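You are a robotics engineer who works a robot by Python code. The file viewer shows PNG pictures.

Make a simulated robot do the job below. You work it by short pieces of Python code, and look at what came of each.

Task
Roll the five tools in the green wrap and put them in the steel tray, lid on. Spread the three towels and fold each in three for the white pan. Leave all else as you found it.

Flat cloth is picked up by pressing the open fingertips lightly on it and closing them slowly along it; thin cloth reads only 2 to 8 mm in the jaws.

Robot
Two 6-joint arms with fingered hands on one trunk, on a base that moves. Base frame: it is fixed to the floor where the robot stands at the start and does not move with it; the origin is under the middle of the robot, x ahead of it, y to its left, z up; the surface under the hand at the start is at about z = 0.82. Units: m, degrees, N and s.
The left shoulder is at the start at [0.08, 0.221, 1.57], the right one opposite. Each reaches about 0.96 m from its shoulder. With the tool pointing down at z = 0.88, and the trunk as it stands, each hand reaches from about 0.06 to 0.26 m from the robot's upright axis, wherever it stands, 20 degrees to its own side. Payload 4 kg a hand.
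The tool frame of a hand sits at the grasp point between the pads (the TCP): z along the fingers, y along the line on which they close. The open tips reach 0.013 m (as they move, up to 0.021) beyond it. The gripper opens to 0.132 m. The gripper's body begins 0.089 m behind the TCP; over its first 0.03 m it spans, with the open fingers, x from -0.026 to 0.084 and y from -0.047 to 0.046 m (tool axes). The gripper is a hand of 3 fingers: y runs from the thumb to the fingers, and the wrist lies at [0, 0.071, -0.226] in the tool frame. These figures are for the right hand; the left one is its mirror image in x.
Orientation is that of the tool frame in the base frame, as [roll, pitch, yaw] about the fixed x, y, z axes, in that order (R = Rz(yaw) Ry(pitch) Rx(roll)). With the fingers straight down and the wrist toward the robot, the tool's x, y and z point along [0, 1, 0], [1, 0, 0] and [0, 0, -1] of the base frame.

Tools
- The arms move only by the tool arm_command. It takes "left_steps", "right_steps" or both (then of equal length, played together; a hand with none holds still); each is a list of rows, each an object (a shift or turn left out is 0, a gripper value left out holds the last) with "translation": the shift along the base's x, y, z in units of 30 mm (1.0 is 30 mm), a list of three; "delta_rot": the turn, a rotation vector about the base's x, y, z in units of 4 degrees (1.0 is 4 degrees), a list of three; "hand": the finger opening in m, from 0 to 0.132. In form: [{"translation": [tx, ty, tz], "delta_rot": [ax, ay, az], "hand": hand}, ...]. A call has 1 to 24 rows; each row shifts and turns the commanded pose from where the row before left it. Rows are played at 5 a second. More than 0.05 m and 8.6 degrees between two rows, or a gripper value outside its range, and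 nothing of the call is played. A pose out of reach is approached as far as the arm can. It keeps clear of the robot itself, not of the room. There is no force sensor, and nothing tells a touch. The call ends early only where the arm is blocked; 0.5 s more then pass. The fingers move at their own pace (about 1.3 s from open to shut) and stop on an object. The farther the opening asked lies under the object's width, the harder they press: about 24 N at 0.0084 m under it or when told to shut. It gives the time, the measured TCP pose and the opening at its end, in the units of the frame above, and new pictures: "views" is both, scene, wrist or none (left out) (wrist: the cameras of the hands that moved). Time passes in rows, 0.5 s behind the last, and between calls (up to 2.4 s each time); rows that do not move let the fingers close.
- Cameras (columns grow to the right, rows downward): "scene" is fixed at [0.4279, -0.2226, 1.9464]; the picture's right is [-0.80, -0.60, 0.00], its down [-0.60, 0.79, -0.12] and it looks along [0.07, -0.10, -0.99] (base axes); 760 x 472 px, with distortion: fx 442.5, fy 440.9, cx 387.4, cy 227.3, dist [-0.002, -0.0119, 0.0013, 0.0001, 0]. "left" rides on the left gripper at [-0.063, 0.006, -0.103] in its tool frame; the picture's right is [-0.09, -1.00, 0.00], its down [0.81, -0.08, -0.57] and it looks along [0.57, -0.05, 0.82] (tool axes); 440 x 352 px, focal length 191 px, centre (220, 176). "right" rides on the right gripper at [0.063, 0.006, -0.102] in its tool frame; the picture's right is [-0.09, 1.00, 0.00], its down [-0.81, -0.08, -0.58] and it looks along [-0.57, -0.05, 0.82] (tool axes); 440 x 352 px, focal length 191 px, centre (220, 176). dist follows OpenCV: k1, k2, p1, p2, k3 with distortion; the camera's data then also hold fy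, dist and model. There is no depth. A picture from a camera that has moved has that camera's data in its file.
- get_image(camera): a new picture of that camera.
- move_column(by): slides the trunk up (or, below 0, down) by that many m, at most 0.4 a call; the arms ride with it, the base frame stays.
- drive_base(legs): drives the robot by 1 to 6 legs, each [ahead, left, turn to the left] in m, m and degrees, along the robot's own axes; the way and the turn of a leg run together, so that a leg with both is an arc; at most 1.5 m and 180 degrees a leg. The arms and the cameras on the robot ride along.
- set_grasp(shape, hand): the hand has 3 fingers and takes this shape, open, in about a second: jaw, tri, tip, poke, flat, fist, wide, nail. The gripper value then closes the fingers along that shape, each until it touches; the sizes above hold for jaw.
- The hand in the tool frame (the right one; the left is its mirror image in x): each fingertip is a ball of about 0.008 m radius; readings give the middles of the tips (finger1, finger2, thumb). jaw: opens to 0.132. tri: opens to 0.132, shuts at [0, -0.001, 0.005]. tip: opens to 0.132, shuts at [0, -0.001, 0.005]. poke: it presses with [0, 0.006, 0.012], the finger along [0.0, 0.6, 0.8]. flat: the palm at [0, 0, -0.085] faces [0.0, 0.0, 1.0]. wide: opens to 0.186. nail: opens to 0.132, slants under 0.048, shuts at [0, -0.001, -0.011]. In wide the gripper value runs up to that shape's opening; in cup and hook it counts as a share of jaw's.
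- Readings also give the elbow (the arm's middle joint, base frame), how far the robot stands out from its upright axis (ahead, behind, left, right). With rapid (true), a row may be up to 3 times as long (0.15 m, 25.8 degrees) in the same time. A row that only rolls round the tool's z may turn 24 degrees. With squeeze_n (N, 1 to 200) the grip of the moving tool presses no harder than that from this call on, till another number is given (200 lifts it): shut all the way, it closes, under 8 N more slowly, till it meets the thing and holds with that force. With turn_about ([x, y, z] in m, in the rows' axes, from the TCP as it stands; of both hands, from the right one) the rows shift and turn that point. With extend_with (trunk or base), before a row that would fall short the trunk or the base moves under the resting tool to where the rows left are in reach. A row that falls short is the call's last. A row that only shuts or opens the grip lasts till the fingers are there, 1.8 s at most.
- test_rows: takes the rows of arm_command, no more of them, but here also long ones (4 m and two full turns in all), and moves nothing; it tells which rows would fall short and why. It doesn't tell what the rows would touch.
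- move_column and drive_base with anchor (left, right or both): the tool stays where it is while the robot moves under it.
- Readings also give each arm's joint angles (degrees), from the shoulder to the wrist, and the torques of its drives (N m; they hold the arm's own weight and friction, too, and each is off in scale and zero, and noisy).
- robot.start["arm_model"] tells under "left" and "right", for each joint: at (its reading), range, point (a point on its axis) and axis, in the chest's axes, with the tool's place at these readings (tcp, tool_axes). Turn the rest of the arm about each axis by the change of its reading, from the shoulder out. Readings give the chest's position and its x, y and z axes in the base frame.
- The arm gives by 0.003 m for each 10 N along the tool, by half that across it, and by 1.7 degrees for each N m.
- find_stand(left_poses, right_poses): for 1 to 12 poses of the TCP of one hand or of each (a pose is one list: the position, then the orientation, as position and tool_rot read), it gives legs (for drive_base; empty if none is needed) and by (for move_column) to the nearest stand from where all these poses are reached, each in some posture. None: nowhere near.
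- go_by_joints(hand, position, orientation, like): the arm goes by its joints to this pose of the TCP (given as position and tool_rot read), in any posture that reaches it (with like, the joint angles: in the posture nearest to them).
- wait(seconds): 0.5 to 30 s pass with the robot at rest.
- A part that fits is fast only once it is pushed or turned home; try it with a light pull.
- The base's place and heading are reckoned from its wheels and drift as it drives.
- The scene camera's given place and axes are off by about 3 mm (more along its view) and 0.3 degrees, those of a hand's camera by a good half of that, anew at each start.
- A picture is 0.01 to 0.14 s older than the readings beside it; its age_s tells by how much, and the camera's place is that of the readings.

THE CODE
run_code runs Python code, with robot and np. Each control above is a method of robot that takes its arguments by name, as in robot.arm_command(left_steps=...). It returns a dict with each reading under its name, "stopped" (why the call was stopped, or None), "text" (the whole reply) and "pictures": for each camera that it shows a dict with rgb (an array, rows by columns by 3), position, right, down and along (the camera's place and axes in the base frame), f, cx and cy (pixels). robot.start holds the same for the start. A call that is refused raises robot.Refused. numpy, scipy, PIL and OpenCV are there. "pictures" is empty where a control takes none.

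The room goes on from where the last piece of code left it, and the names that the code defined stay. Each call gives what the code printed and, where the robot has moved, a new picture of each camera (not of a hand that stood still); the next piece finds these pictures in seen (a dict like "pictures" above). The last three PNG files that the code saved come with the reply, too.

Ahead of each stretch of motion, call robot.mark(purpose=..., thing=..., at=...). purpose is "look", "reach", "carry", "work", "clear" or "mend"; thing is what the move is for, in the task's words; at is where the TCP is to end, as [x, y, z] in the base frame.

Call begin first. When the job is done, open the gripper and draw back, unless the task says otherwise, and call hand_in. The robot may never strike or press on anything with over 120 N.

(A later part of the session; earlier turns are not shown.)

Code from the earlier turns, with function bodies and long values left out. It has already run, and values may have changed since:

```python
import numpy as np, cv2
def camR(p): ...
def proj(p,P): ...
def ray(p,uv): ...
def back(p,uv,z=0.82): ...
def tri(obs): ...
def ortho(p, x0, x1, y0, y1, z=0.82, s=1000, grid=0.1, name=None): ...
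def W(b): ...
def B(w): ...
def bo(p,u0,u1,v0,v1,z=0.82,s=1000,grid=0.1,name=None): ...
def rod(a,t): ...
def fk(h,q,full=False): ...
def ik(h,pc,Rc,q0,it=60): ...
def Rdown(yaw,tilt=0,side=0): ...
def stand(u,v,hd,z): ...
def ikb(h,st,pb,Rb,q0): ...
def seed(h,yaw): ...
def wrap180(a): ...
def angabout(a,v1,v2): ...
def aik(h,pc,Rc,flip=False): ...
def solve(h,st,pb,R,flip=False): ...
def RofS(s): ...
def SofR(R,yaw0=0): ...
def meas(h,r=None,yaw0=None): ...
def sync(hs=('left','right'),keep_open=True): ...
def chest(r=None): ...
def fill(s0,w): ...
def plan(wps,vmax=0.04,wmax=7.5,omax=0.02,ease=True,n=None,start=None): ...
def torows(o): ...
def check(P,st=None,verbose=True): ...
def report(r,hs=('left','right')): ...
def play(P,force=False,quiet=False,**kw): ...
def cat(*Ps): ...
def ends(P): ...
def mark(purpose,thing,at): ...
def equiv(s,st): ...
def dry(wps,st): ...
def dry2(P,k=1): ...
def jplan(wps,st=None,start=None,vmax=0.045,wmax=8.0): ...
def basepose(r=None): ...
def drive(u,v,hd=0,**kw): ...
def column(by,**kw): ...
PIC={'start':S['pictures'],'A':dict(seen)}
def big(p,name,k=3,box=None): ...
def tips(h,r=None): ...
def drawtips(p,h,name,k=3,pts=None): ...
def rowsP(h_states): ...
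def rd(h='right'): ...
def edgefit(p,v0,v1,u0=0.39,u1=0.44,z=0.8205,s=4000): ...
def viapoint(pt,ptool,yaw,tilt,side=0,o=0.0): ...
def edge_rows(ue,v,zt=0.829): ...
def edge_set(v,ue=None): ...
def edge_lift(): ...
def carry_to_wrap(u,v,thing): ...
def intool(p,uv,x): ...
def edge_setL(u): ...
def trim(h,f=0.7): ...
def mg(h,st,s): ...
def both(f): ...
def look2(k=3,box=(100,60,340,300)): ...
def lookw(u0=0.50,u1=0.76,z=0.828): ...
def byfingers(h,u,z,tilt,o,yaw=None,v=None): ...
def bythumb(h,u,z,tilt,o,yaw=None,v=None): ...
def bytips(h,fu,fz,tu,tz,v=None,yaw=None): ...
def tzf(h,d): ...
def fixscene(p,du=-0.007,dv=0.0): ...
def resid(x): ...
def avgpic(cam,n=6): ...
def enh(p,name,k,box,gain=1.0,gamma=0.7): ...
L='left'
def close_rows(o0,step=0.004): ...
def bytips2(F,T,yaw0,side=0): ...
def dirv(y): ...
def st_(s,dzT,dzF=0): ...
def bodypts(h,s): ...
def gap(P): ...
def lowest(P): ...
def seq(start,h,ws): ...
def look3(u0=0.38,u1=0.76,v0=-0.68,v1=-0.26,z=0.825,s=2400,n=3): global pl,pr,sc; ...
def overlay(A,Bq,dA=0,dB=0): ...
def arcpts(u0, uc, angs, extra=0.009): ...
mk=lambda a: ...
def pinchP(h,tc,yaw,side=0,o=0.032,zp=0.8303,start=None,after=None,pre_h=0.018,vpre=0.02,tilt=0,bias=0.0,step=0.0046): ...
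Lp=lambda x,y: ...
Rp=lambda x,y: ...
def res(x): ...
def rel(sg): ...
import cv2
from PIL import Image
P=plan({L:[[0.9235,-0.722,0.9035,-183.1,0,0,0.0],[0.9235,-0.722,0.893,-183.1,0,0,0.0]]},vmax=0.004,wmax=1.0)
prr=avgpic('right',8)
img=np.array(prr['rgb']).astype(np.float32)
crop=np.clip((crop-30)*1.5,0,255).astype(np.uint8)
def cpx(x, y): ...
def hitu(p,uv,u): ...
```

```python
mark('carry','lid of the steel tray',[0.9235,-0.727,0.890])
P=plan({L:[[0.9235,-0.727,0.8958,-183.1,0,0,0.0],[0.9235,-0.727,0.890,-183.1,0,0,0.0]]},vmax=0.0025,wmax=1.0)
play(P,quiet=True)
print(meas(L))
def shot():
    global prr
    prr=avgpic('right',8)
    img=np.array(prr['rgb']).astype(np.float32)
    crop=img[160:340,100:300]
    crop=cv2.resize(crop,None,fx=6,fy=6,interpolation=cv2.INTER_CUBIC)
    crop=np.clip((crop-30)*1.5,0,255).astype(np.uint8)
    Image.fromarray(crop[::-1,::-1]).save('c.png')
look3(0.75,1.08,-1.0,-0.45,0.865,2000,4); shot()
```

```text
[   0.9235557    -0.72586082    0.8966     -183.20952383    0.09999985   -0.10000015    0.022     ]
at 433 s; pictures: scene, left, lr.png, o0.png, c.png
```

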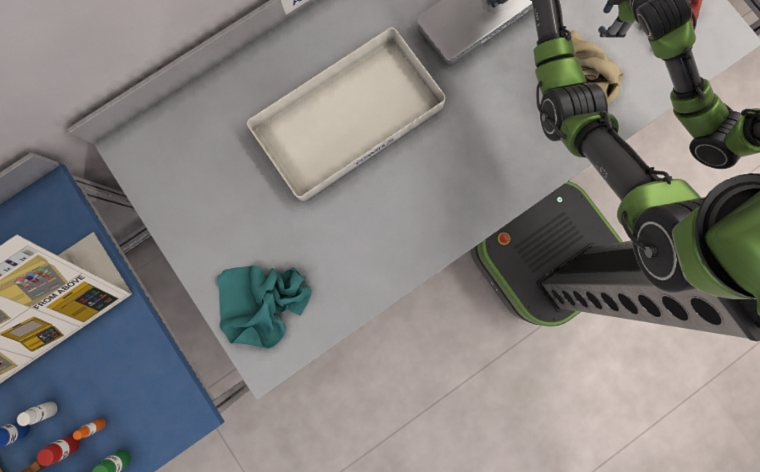

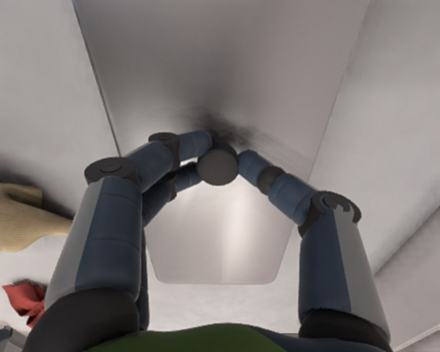

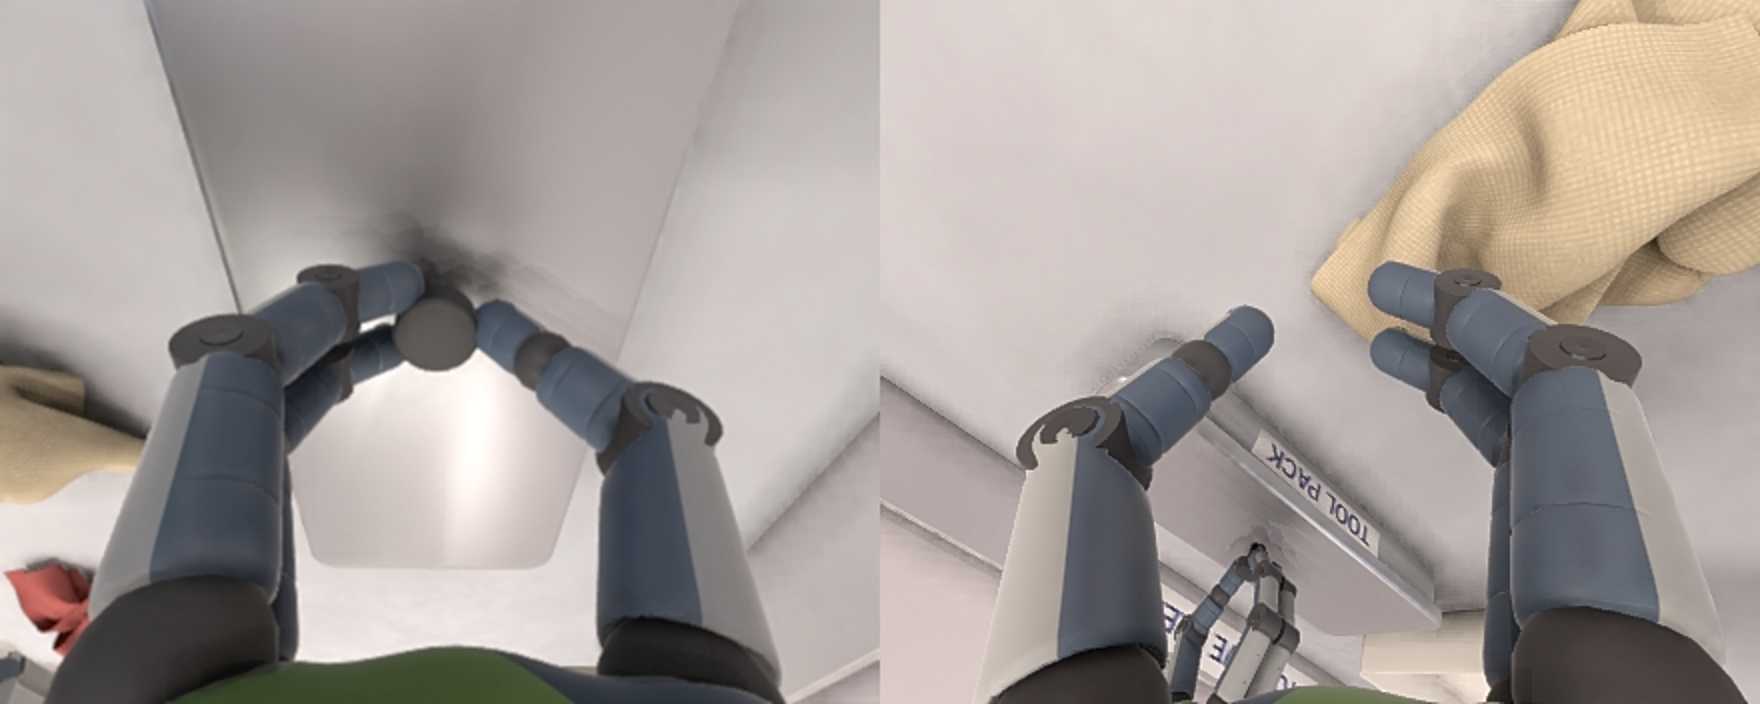

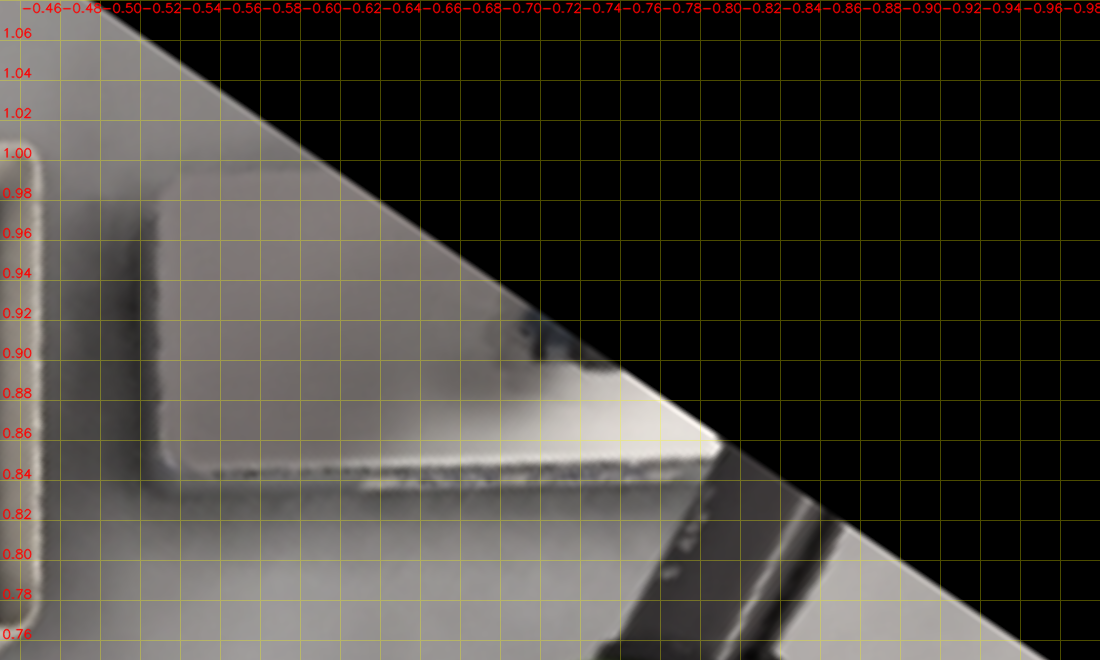

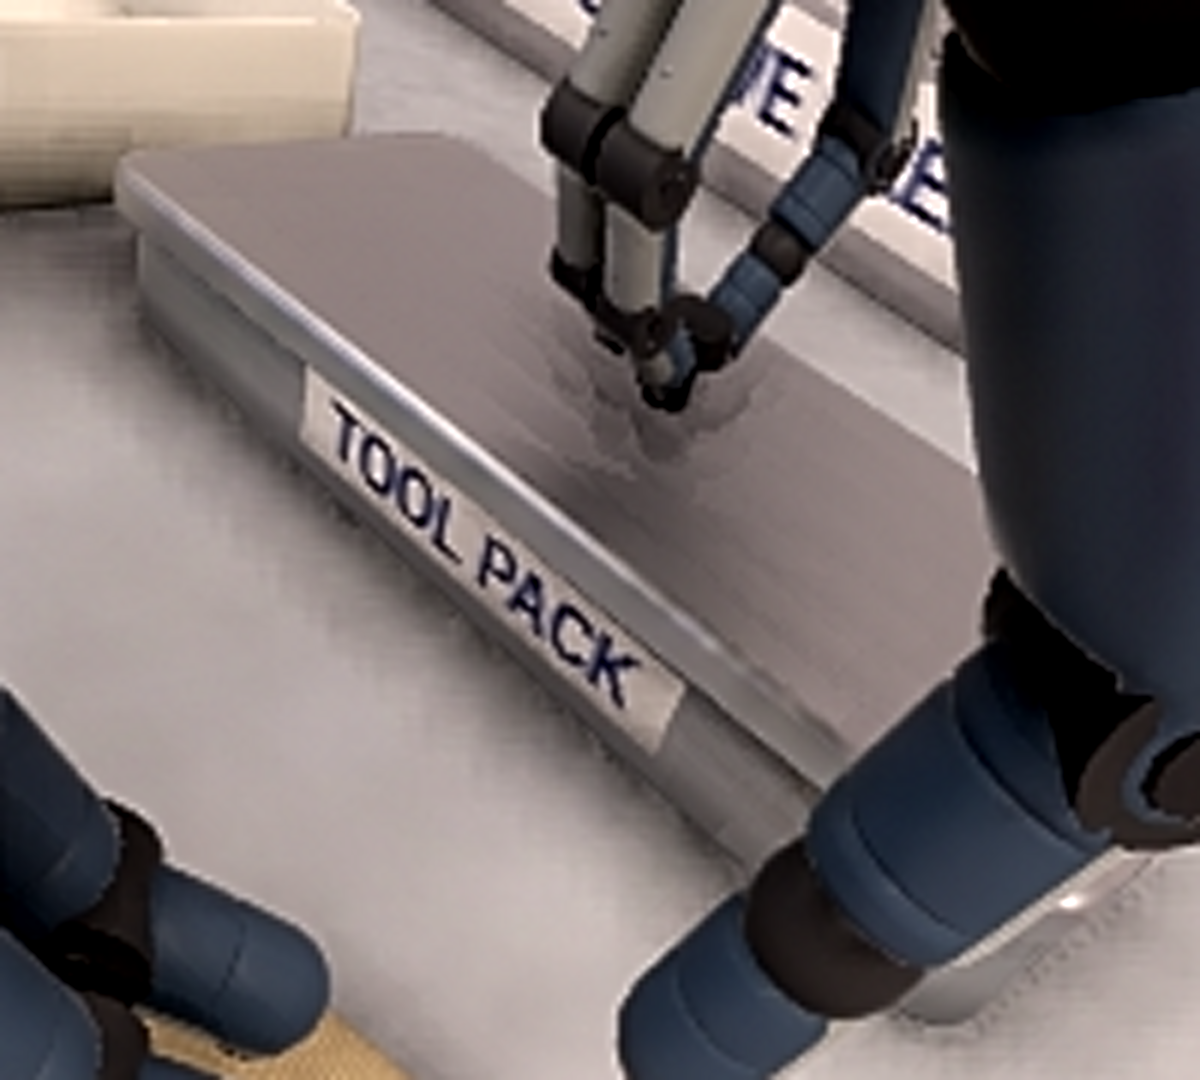

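```python
pl=avgpic('left',8)
def st(a,lo,hi): return np.clip((a.astype(np.float32)-lo)*255/(hi-lo),0,255).astype(np.uint8)
A=bo(pl,0.82,1.02,-0.95,-0.50,z=0.875,s=3600,grid=0.02)
Bm=bo(PIC['roll'][0],0.82,1.02,-0.95,-0.50,z=0.865,s=3600,grid=0.02)
Cm=bo(PIC['tray'][0],0.82,1.02,-0.95,-0.50,z=0.865,s=3600,grid=0.02)
Image.fromarray(st(A,90,230)).save('a.png');Image.fromarray(Bm).save('b.png');Image.fromarray(Cm).save('c2.png')
print(B(np.array(pl['position'])),B(np.array(PIC['roll'][0]['position'])),B(np.array(PIC['tray'][0]['position'])),B(np.array(PIC['roll'][1]['position'])),B(np.array(PIC['tray'][1]['position'])))
```

```text
[ 0.91980675 -0.66319954  0.9985    ] [ 0.8230016 -0.5313297  1.0655   ] [ 0.70707536 -0.50816168  1.0709    ] [ 0.82991379 -0.9201015   1.0623    ] [ 0.713701   -0.88997518  1.0701    ]
at 433 s; pictures: a.png, b.png, c2.png
```

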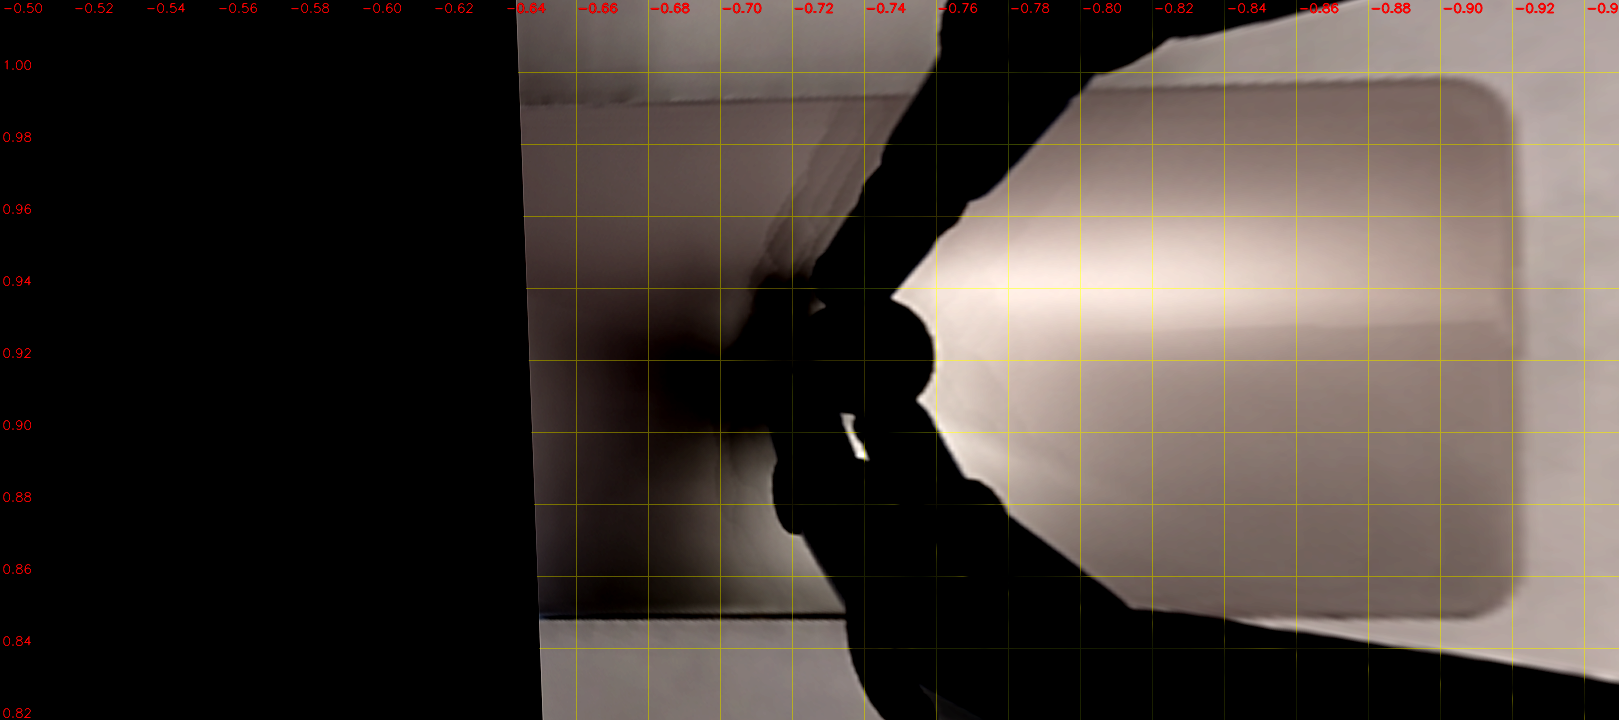

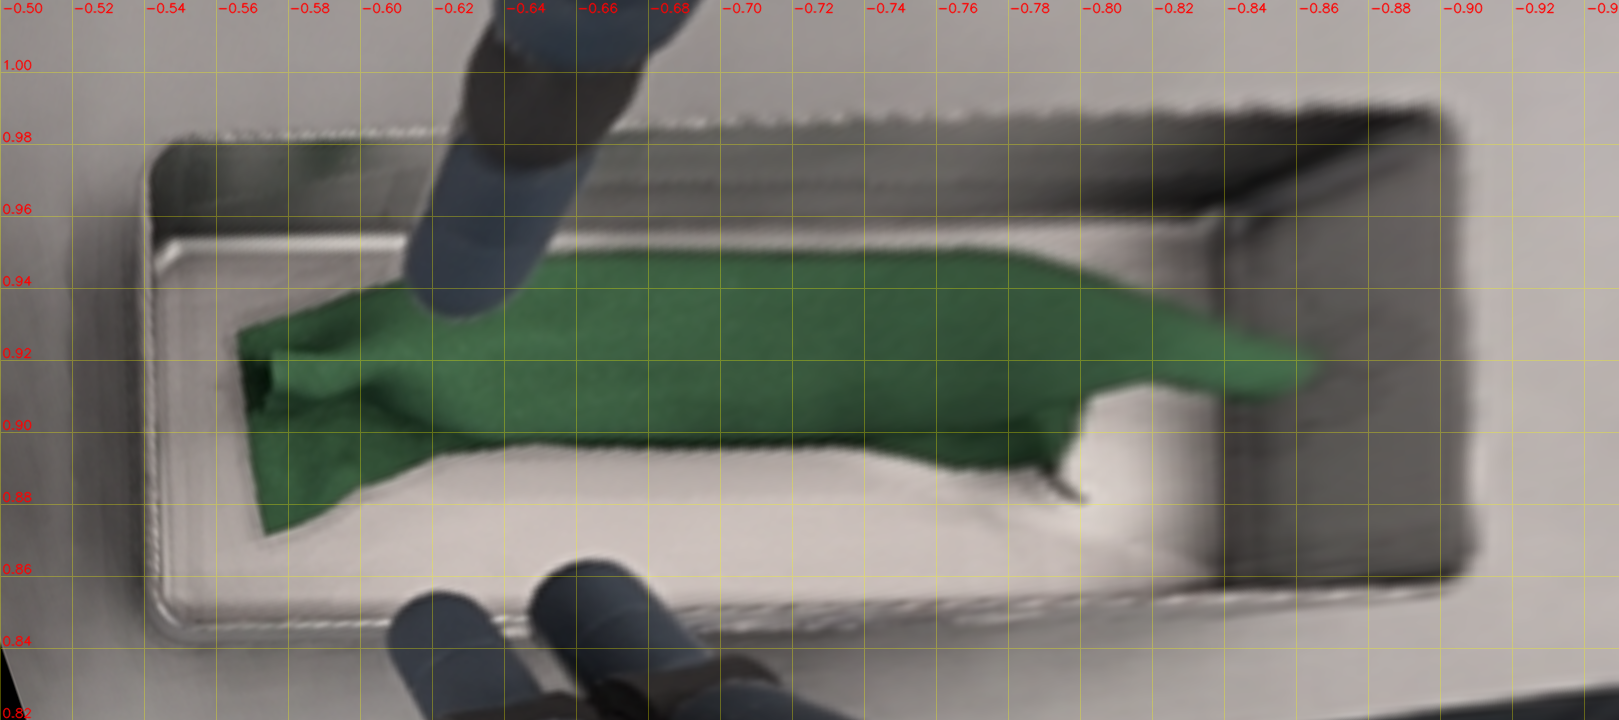

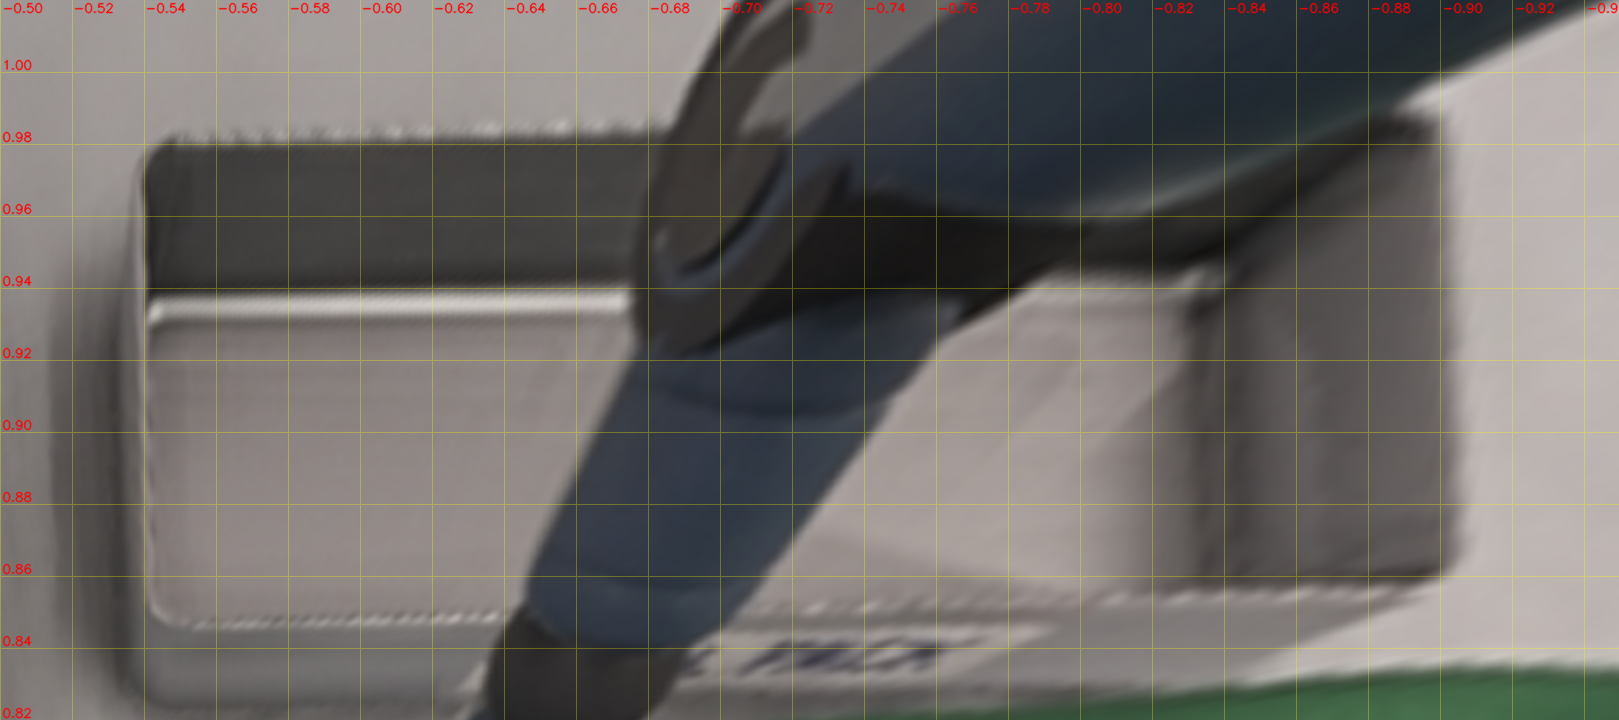

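```python
prr=avgpic('right',12)
img=np.array(prr['rgb']).astype(np.float32)
crop=img[160:215,100:175]
crop=cv2.resize(crop,None,fx=16,fy=16,interpolation=cv2.INTER_CUBIC)
Image.fromarray(st(crop,60,220)[::-1,::-1]).save('c.png')
sc=avgpic('scene',12)
print(PIC.keys())
a=bo(fixscene(sc),0.82,1.02,-0.80,-0.50,z=0.867,s=3000,grid=0.02)
p0=PIC['A'] if isinstance(PIC['A'],dict) and 'rgb' in PIC['A'] else PIC['A']['scene']
b=bo(fixscene(p0),0.82,1.02,-0.80,-0.50,z=0.865,s=3000,grid=0.02)
Image.fromarray(np.hstack([st(a,60,200),st(b,60,200)])).save('a.png')
Image.fromarray(bo(PIC['roll'][1],0.82,1.02,-0.95,-0.50,z=0.865,s=3600,grid=0.02)).save('b.png')
```

```text
dict_keys(['start', 'A', 'T3', 'T3b', 'T2', 'T1', 'T4', 'tray', 'roll'])
at 433 s; pictures: c.png, a.png, b.png
```

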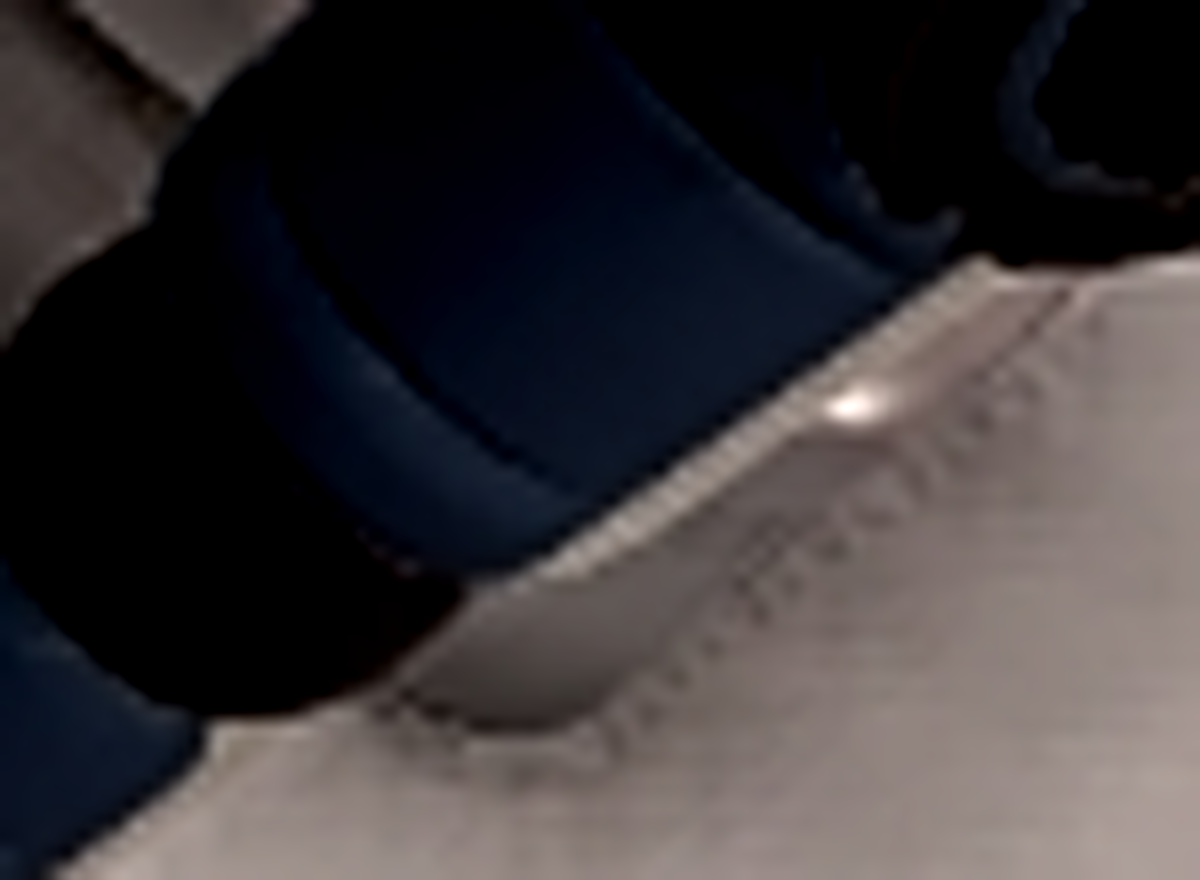

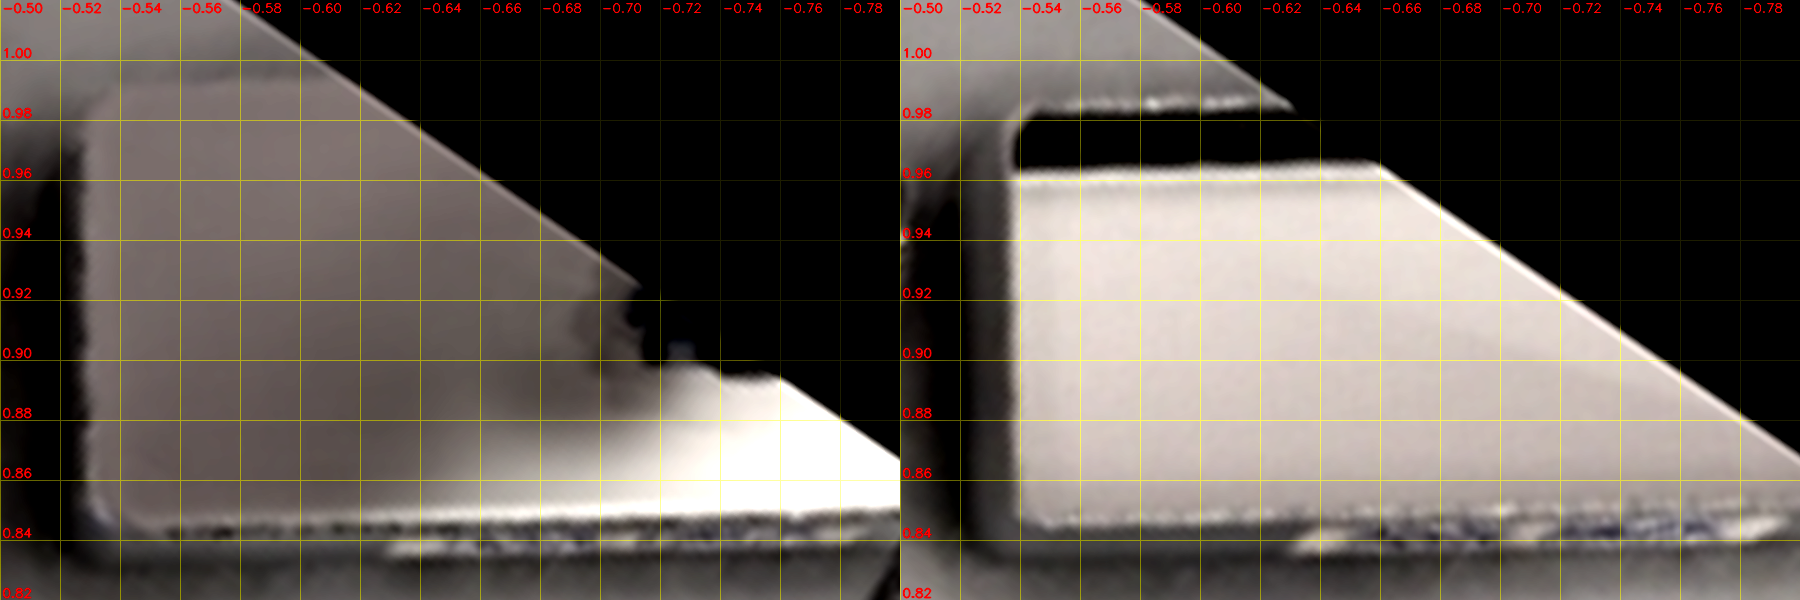

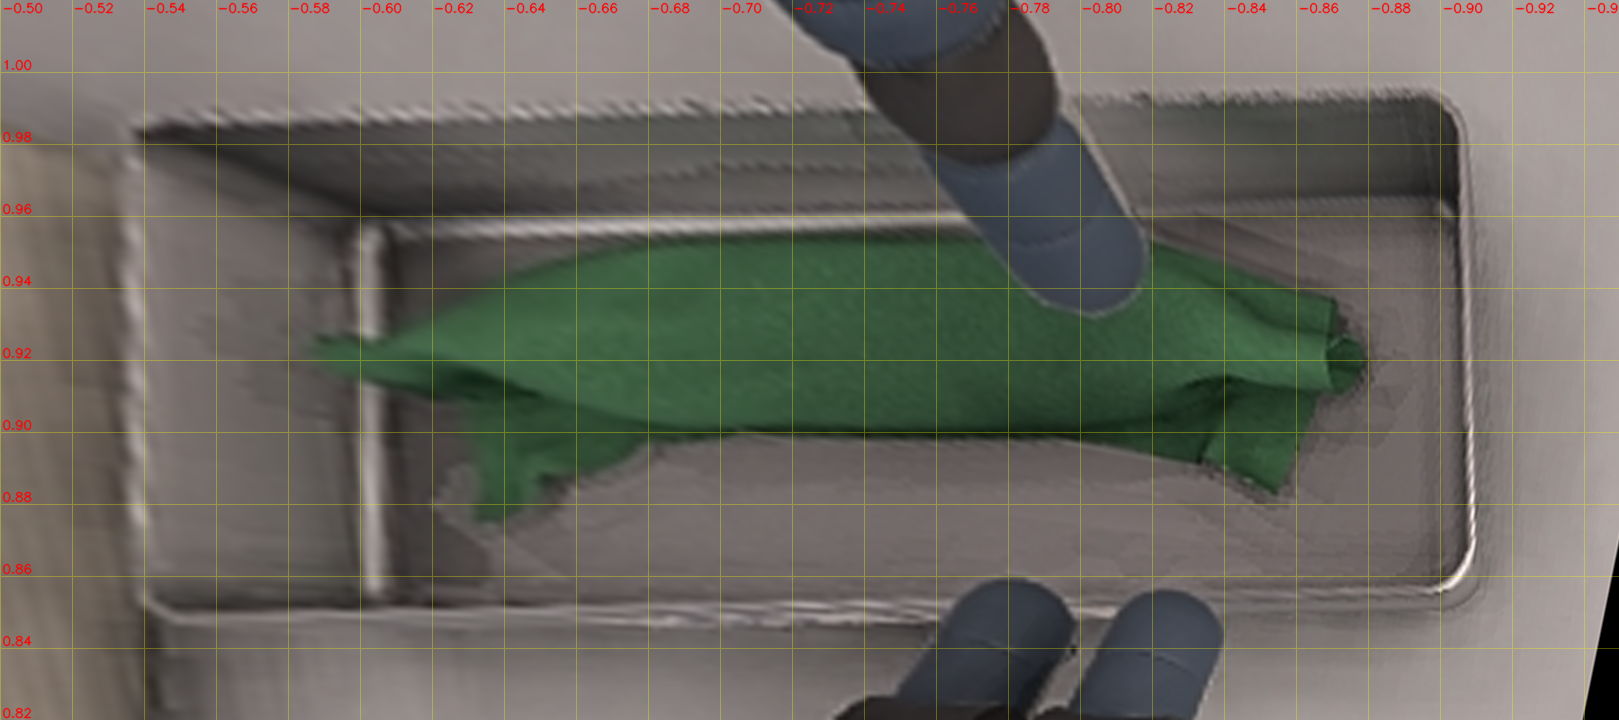

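```python
mark('carry','lid of the steel tray',[0.9243,-0.7265,0.889])
P=plan({L:[[0.9237,-0.7268,0.8965,-182.9,0,0,0.0],[0.9243,-0.7265,0.8965,-182.1,0,0,0.0],[0.9243,-0.7265,0.889,-182.1,0,0,0.0]]},vmax=0.003,wmax=0.45)
play(P,quiet=True)
print(meas(L))
shot()
sc=avgpic('scene',12)
a=bo(fixscene(sc),0.82,1.02,-0.80,-0.50,z=0.867,s=3000,grid=0.02)
Image.fromarray(np.hstack([st(a,60,200),st(b,60,200)])).save('a.png')
```

```text
[   0.92449763   -0.72744599    0.8922     -182.20917477    0.09999985    0.10000015    0.0219    ]
at 435 s; pictures: scene, left, c.png, a.png
```

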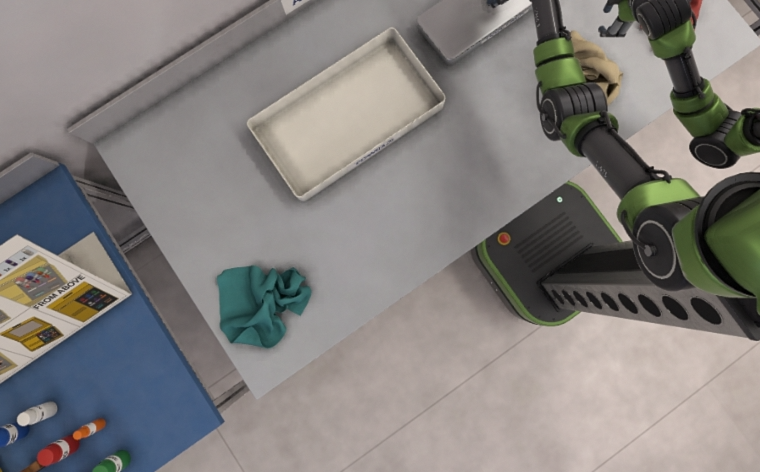

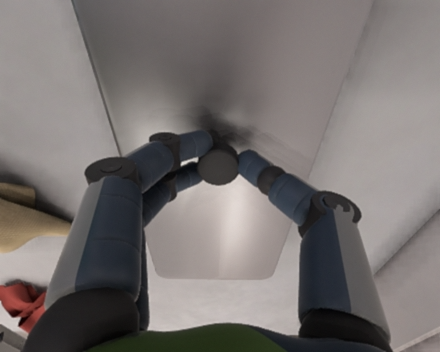

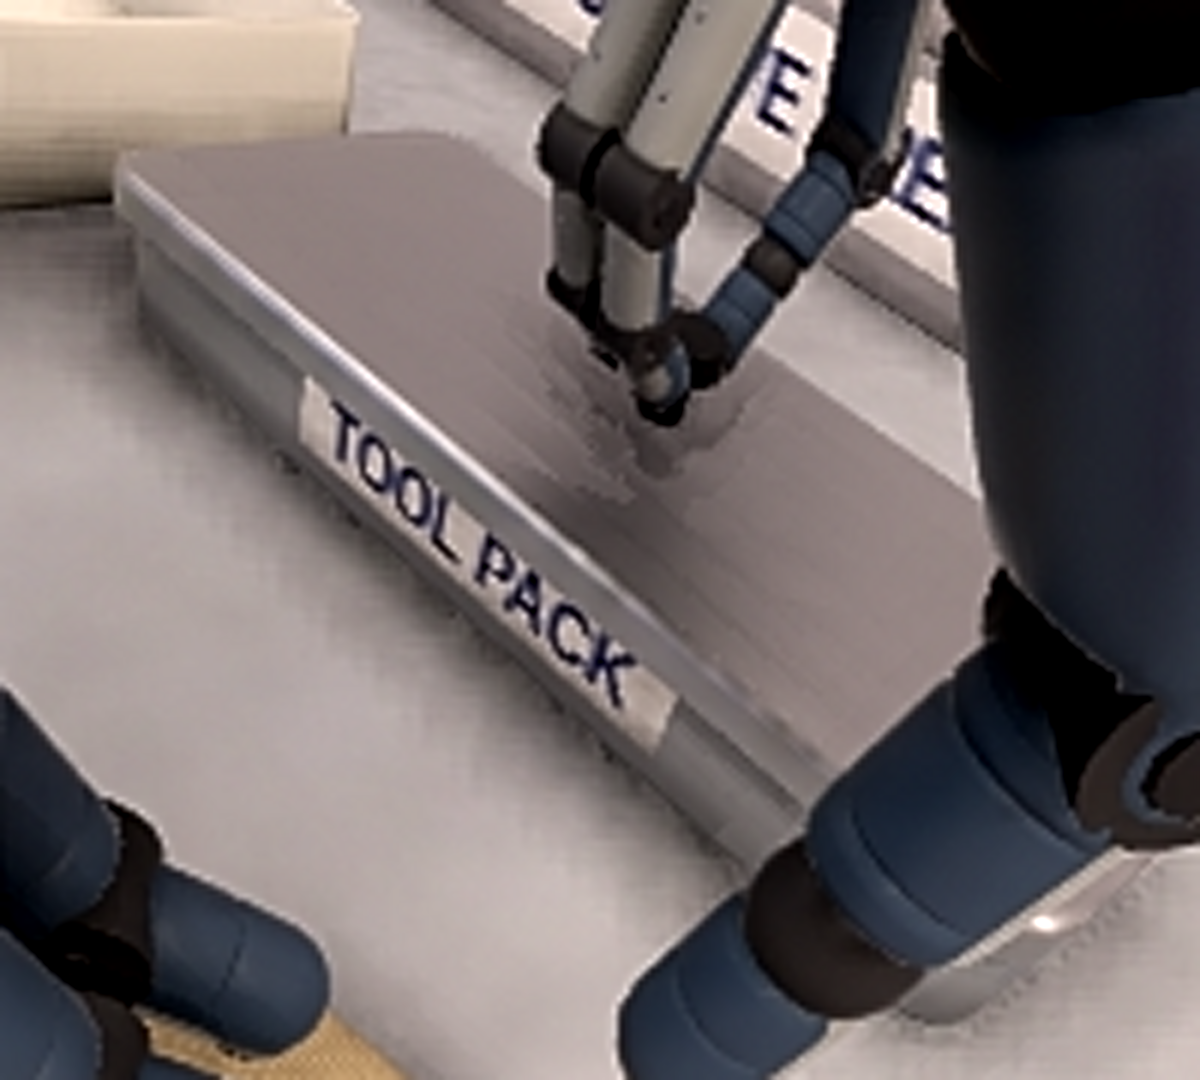

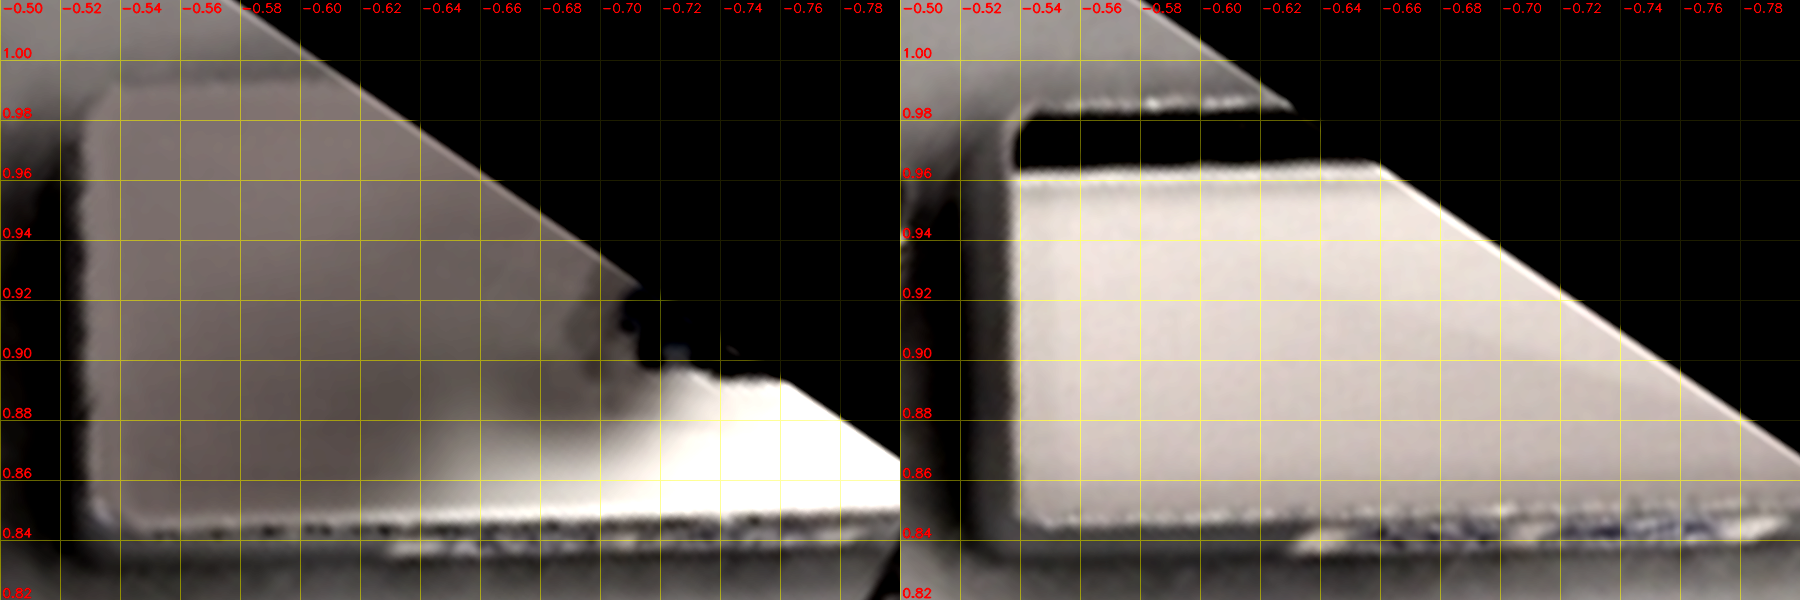

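```python
mark('work','lid of the steel tray',[0.9243,-0.727,0.884])
P=plan({L:[[0.9243,-0.727,0.883,-182.1,0,0,0.0]]},vmax=0.003,wmax=0.45)
play(P,quiet=True)
print(meas(L))
# towel overview from stored pictures
def getp(k):
    p=PIC[k]
    if isinstance(p,dict) and 'rgb' in p: return {'scene':p}
    return p
for k in PIC: 
    p=getp(k); print(k, list(p.keys()) if isinstance(p,dict) else len(p))
sc=avgpic('scene',8)
Image.fromarray(bo(fixscene(getp('start')['scene']),0.38,1.05,-1.32,0.40,z=0.825,s=1000,grid=0.1)).save('a.png')
Image.fromarray(bo(fixscene(sc),0.45,0.80,0.03,0.38,z=0.83,s=2800,grid=0.05)).save('b.png')
```

```text
[   0.9231119    -0.72611191    0.891      -182.20830209    0.29999817    0.20000274    0.022     ]
start ['scene', 'right', 'left']
A ['scene', 'right', 'left']
T3 ['scene', 'right', 'left']
T3b ['scene', 'right', 'left']
T2 ['scene']
T1 ['scene']
T4 ['scene']
tray 2
roll 2
at 436 s; pictures: scene, a.png, b.png
```

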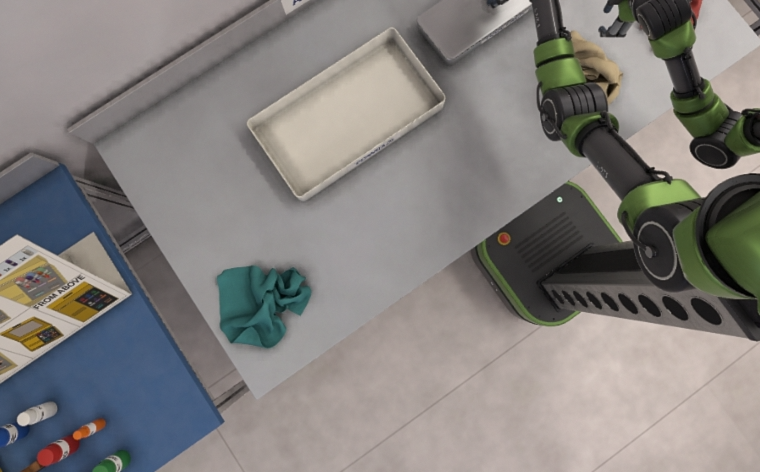

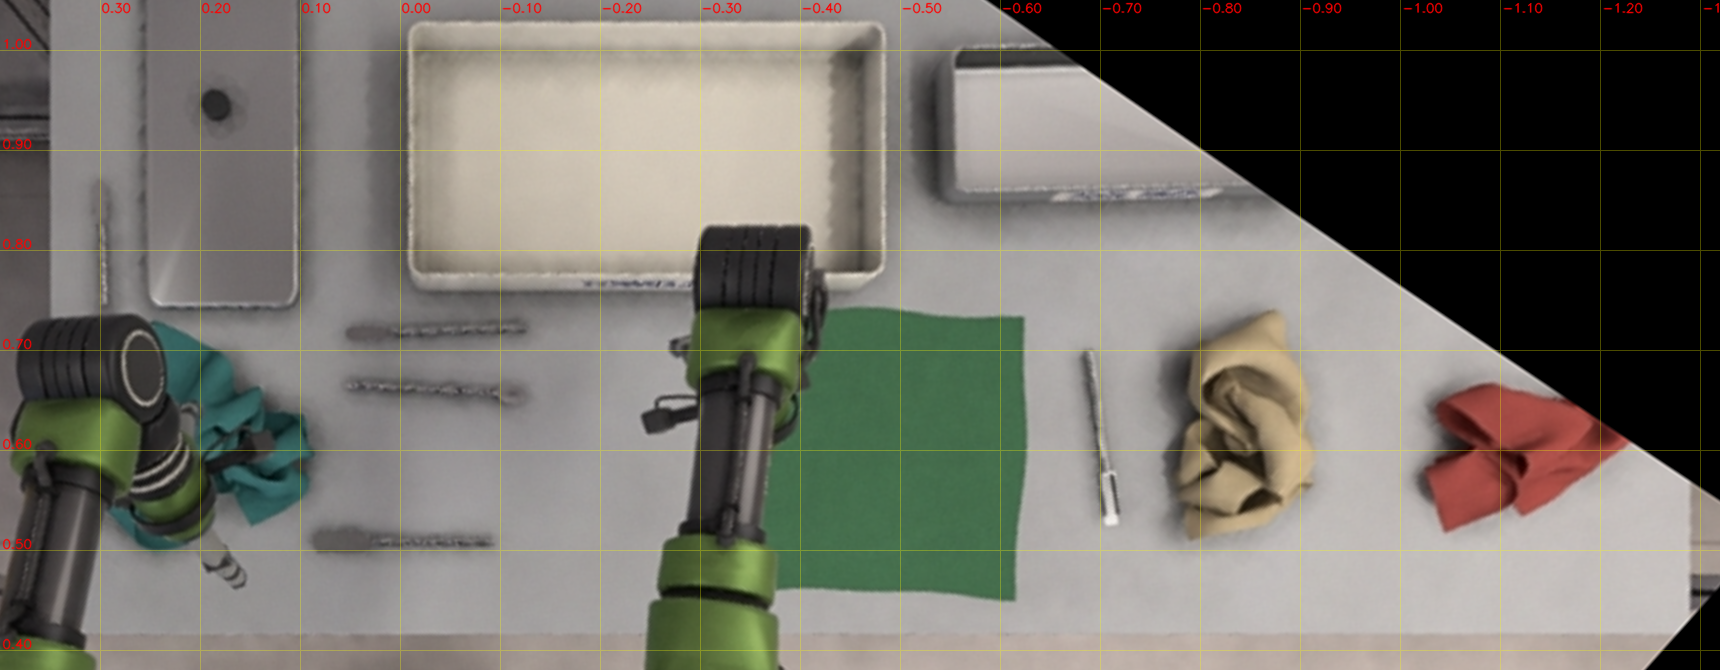

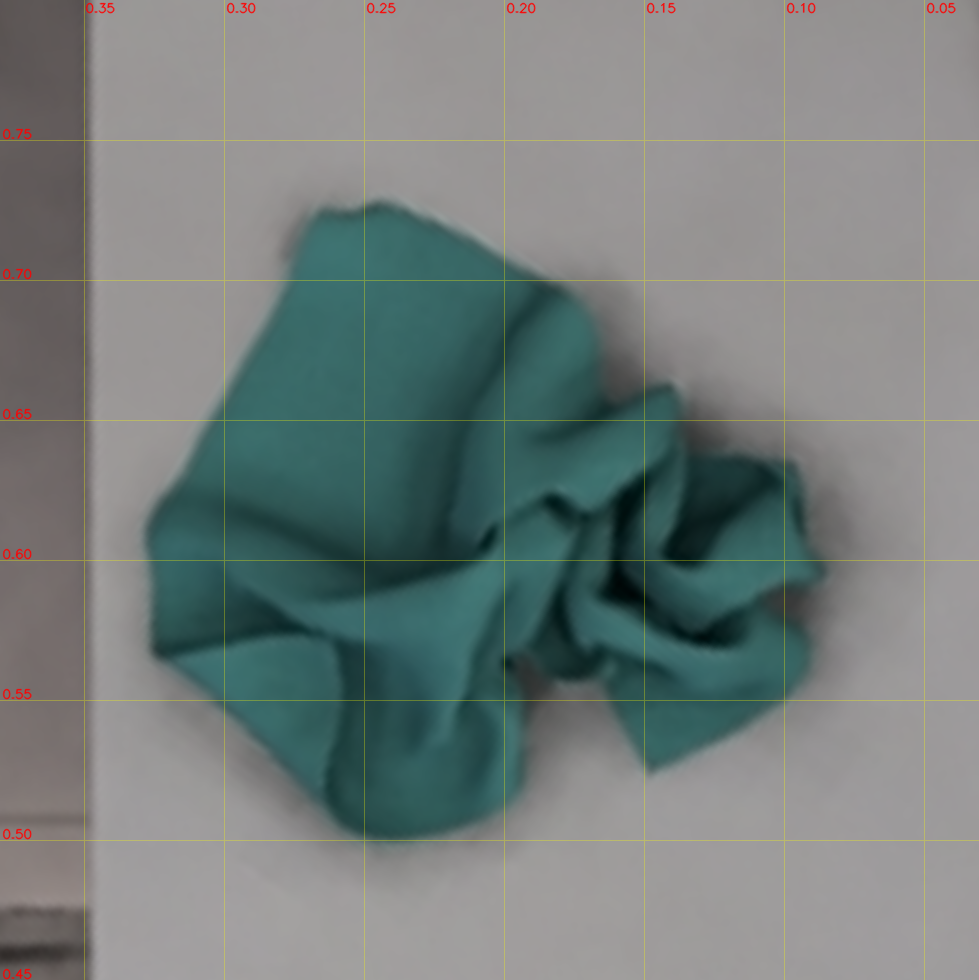

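```python
ims=[]
for k in ['start','A','T1','T2','T3','T4']:
    ims.append(bo(fixscene(getp(k)['scene']),0.48,0.78,-0.95,-0.73,z=0.84,s=2400,grid=0.05))
Image.fromarray(np.vstack([np.hstack(ims[:3]),np.hstack(ims[3:])])).save('a.png')
pr=avgpic('right',8); pl=avgpic('left',8)
Image.fromarray(np.hstack([bo(pr,0.48,0.78,-0.98,-0.70,z=0.84,s=3000,grid=0.05),bo(pl,0.48,0.78,-0.98,-0.70,z=0.84,s=3000,grid=0.05)])).save('b.png')
Image.fromarray(bo(fixscene(getp('start')['scene']),0.48,0.74,-1.28,-0.98,z=0.835,s=3000,grid=0.05)).save('c.png')
```

```text
at 436 s; pictures: a.png, b.png, c.png
```

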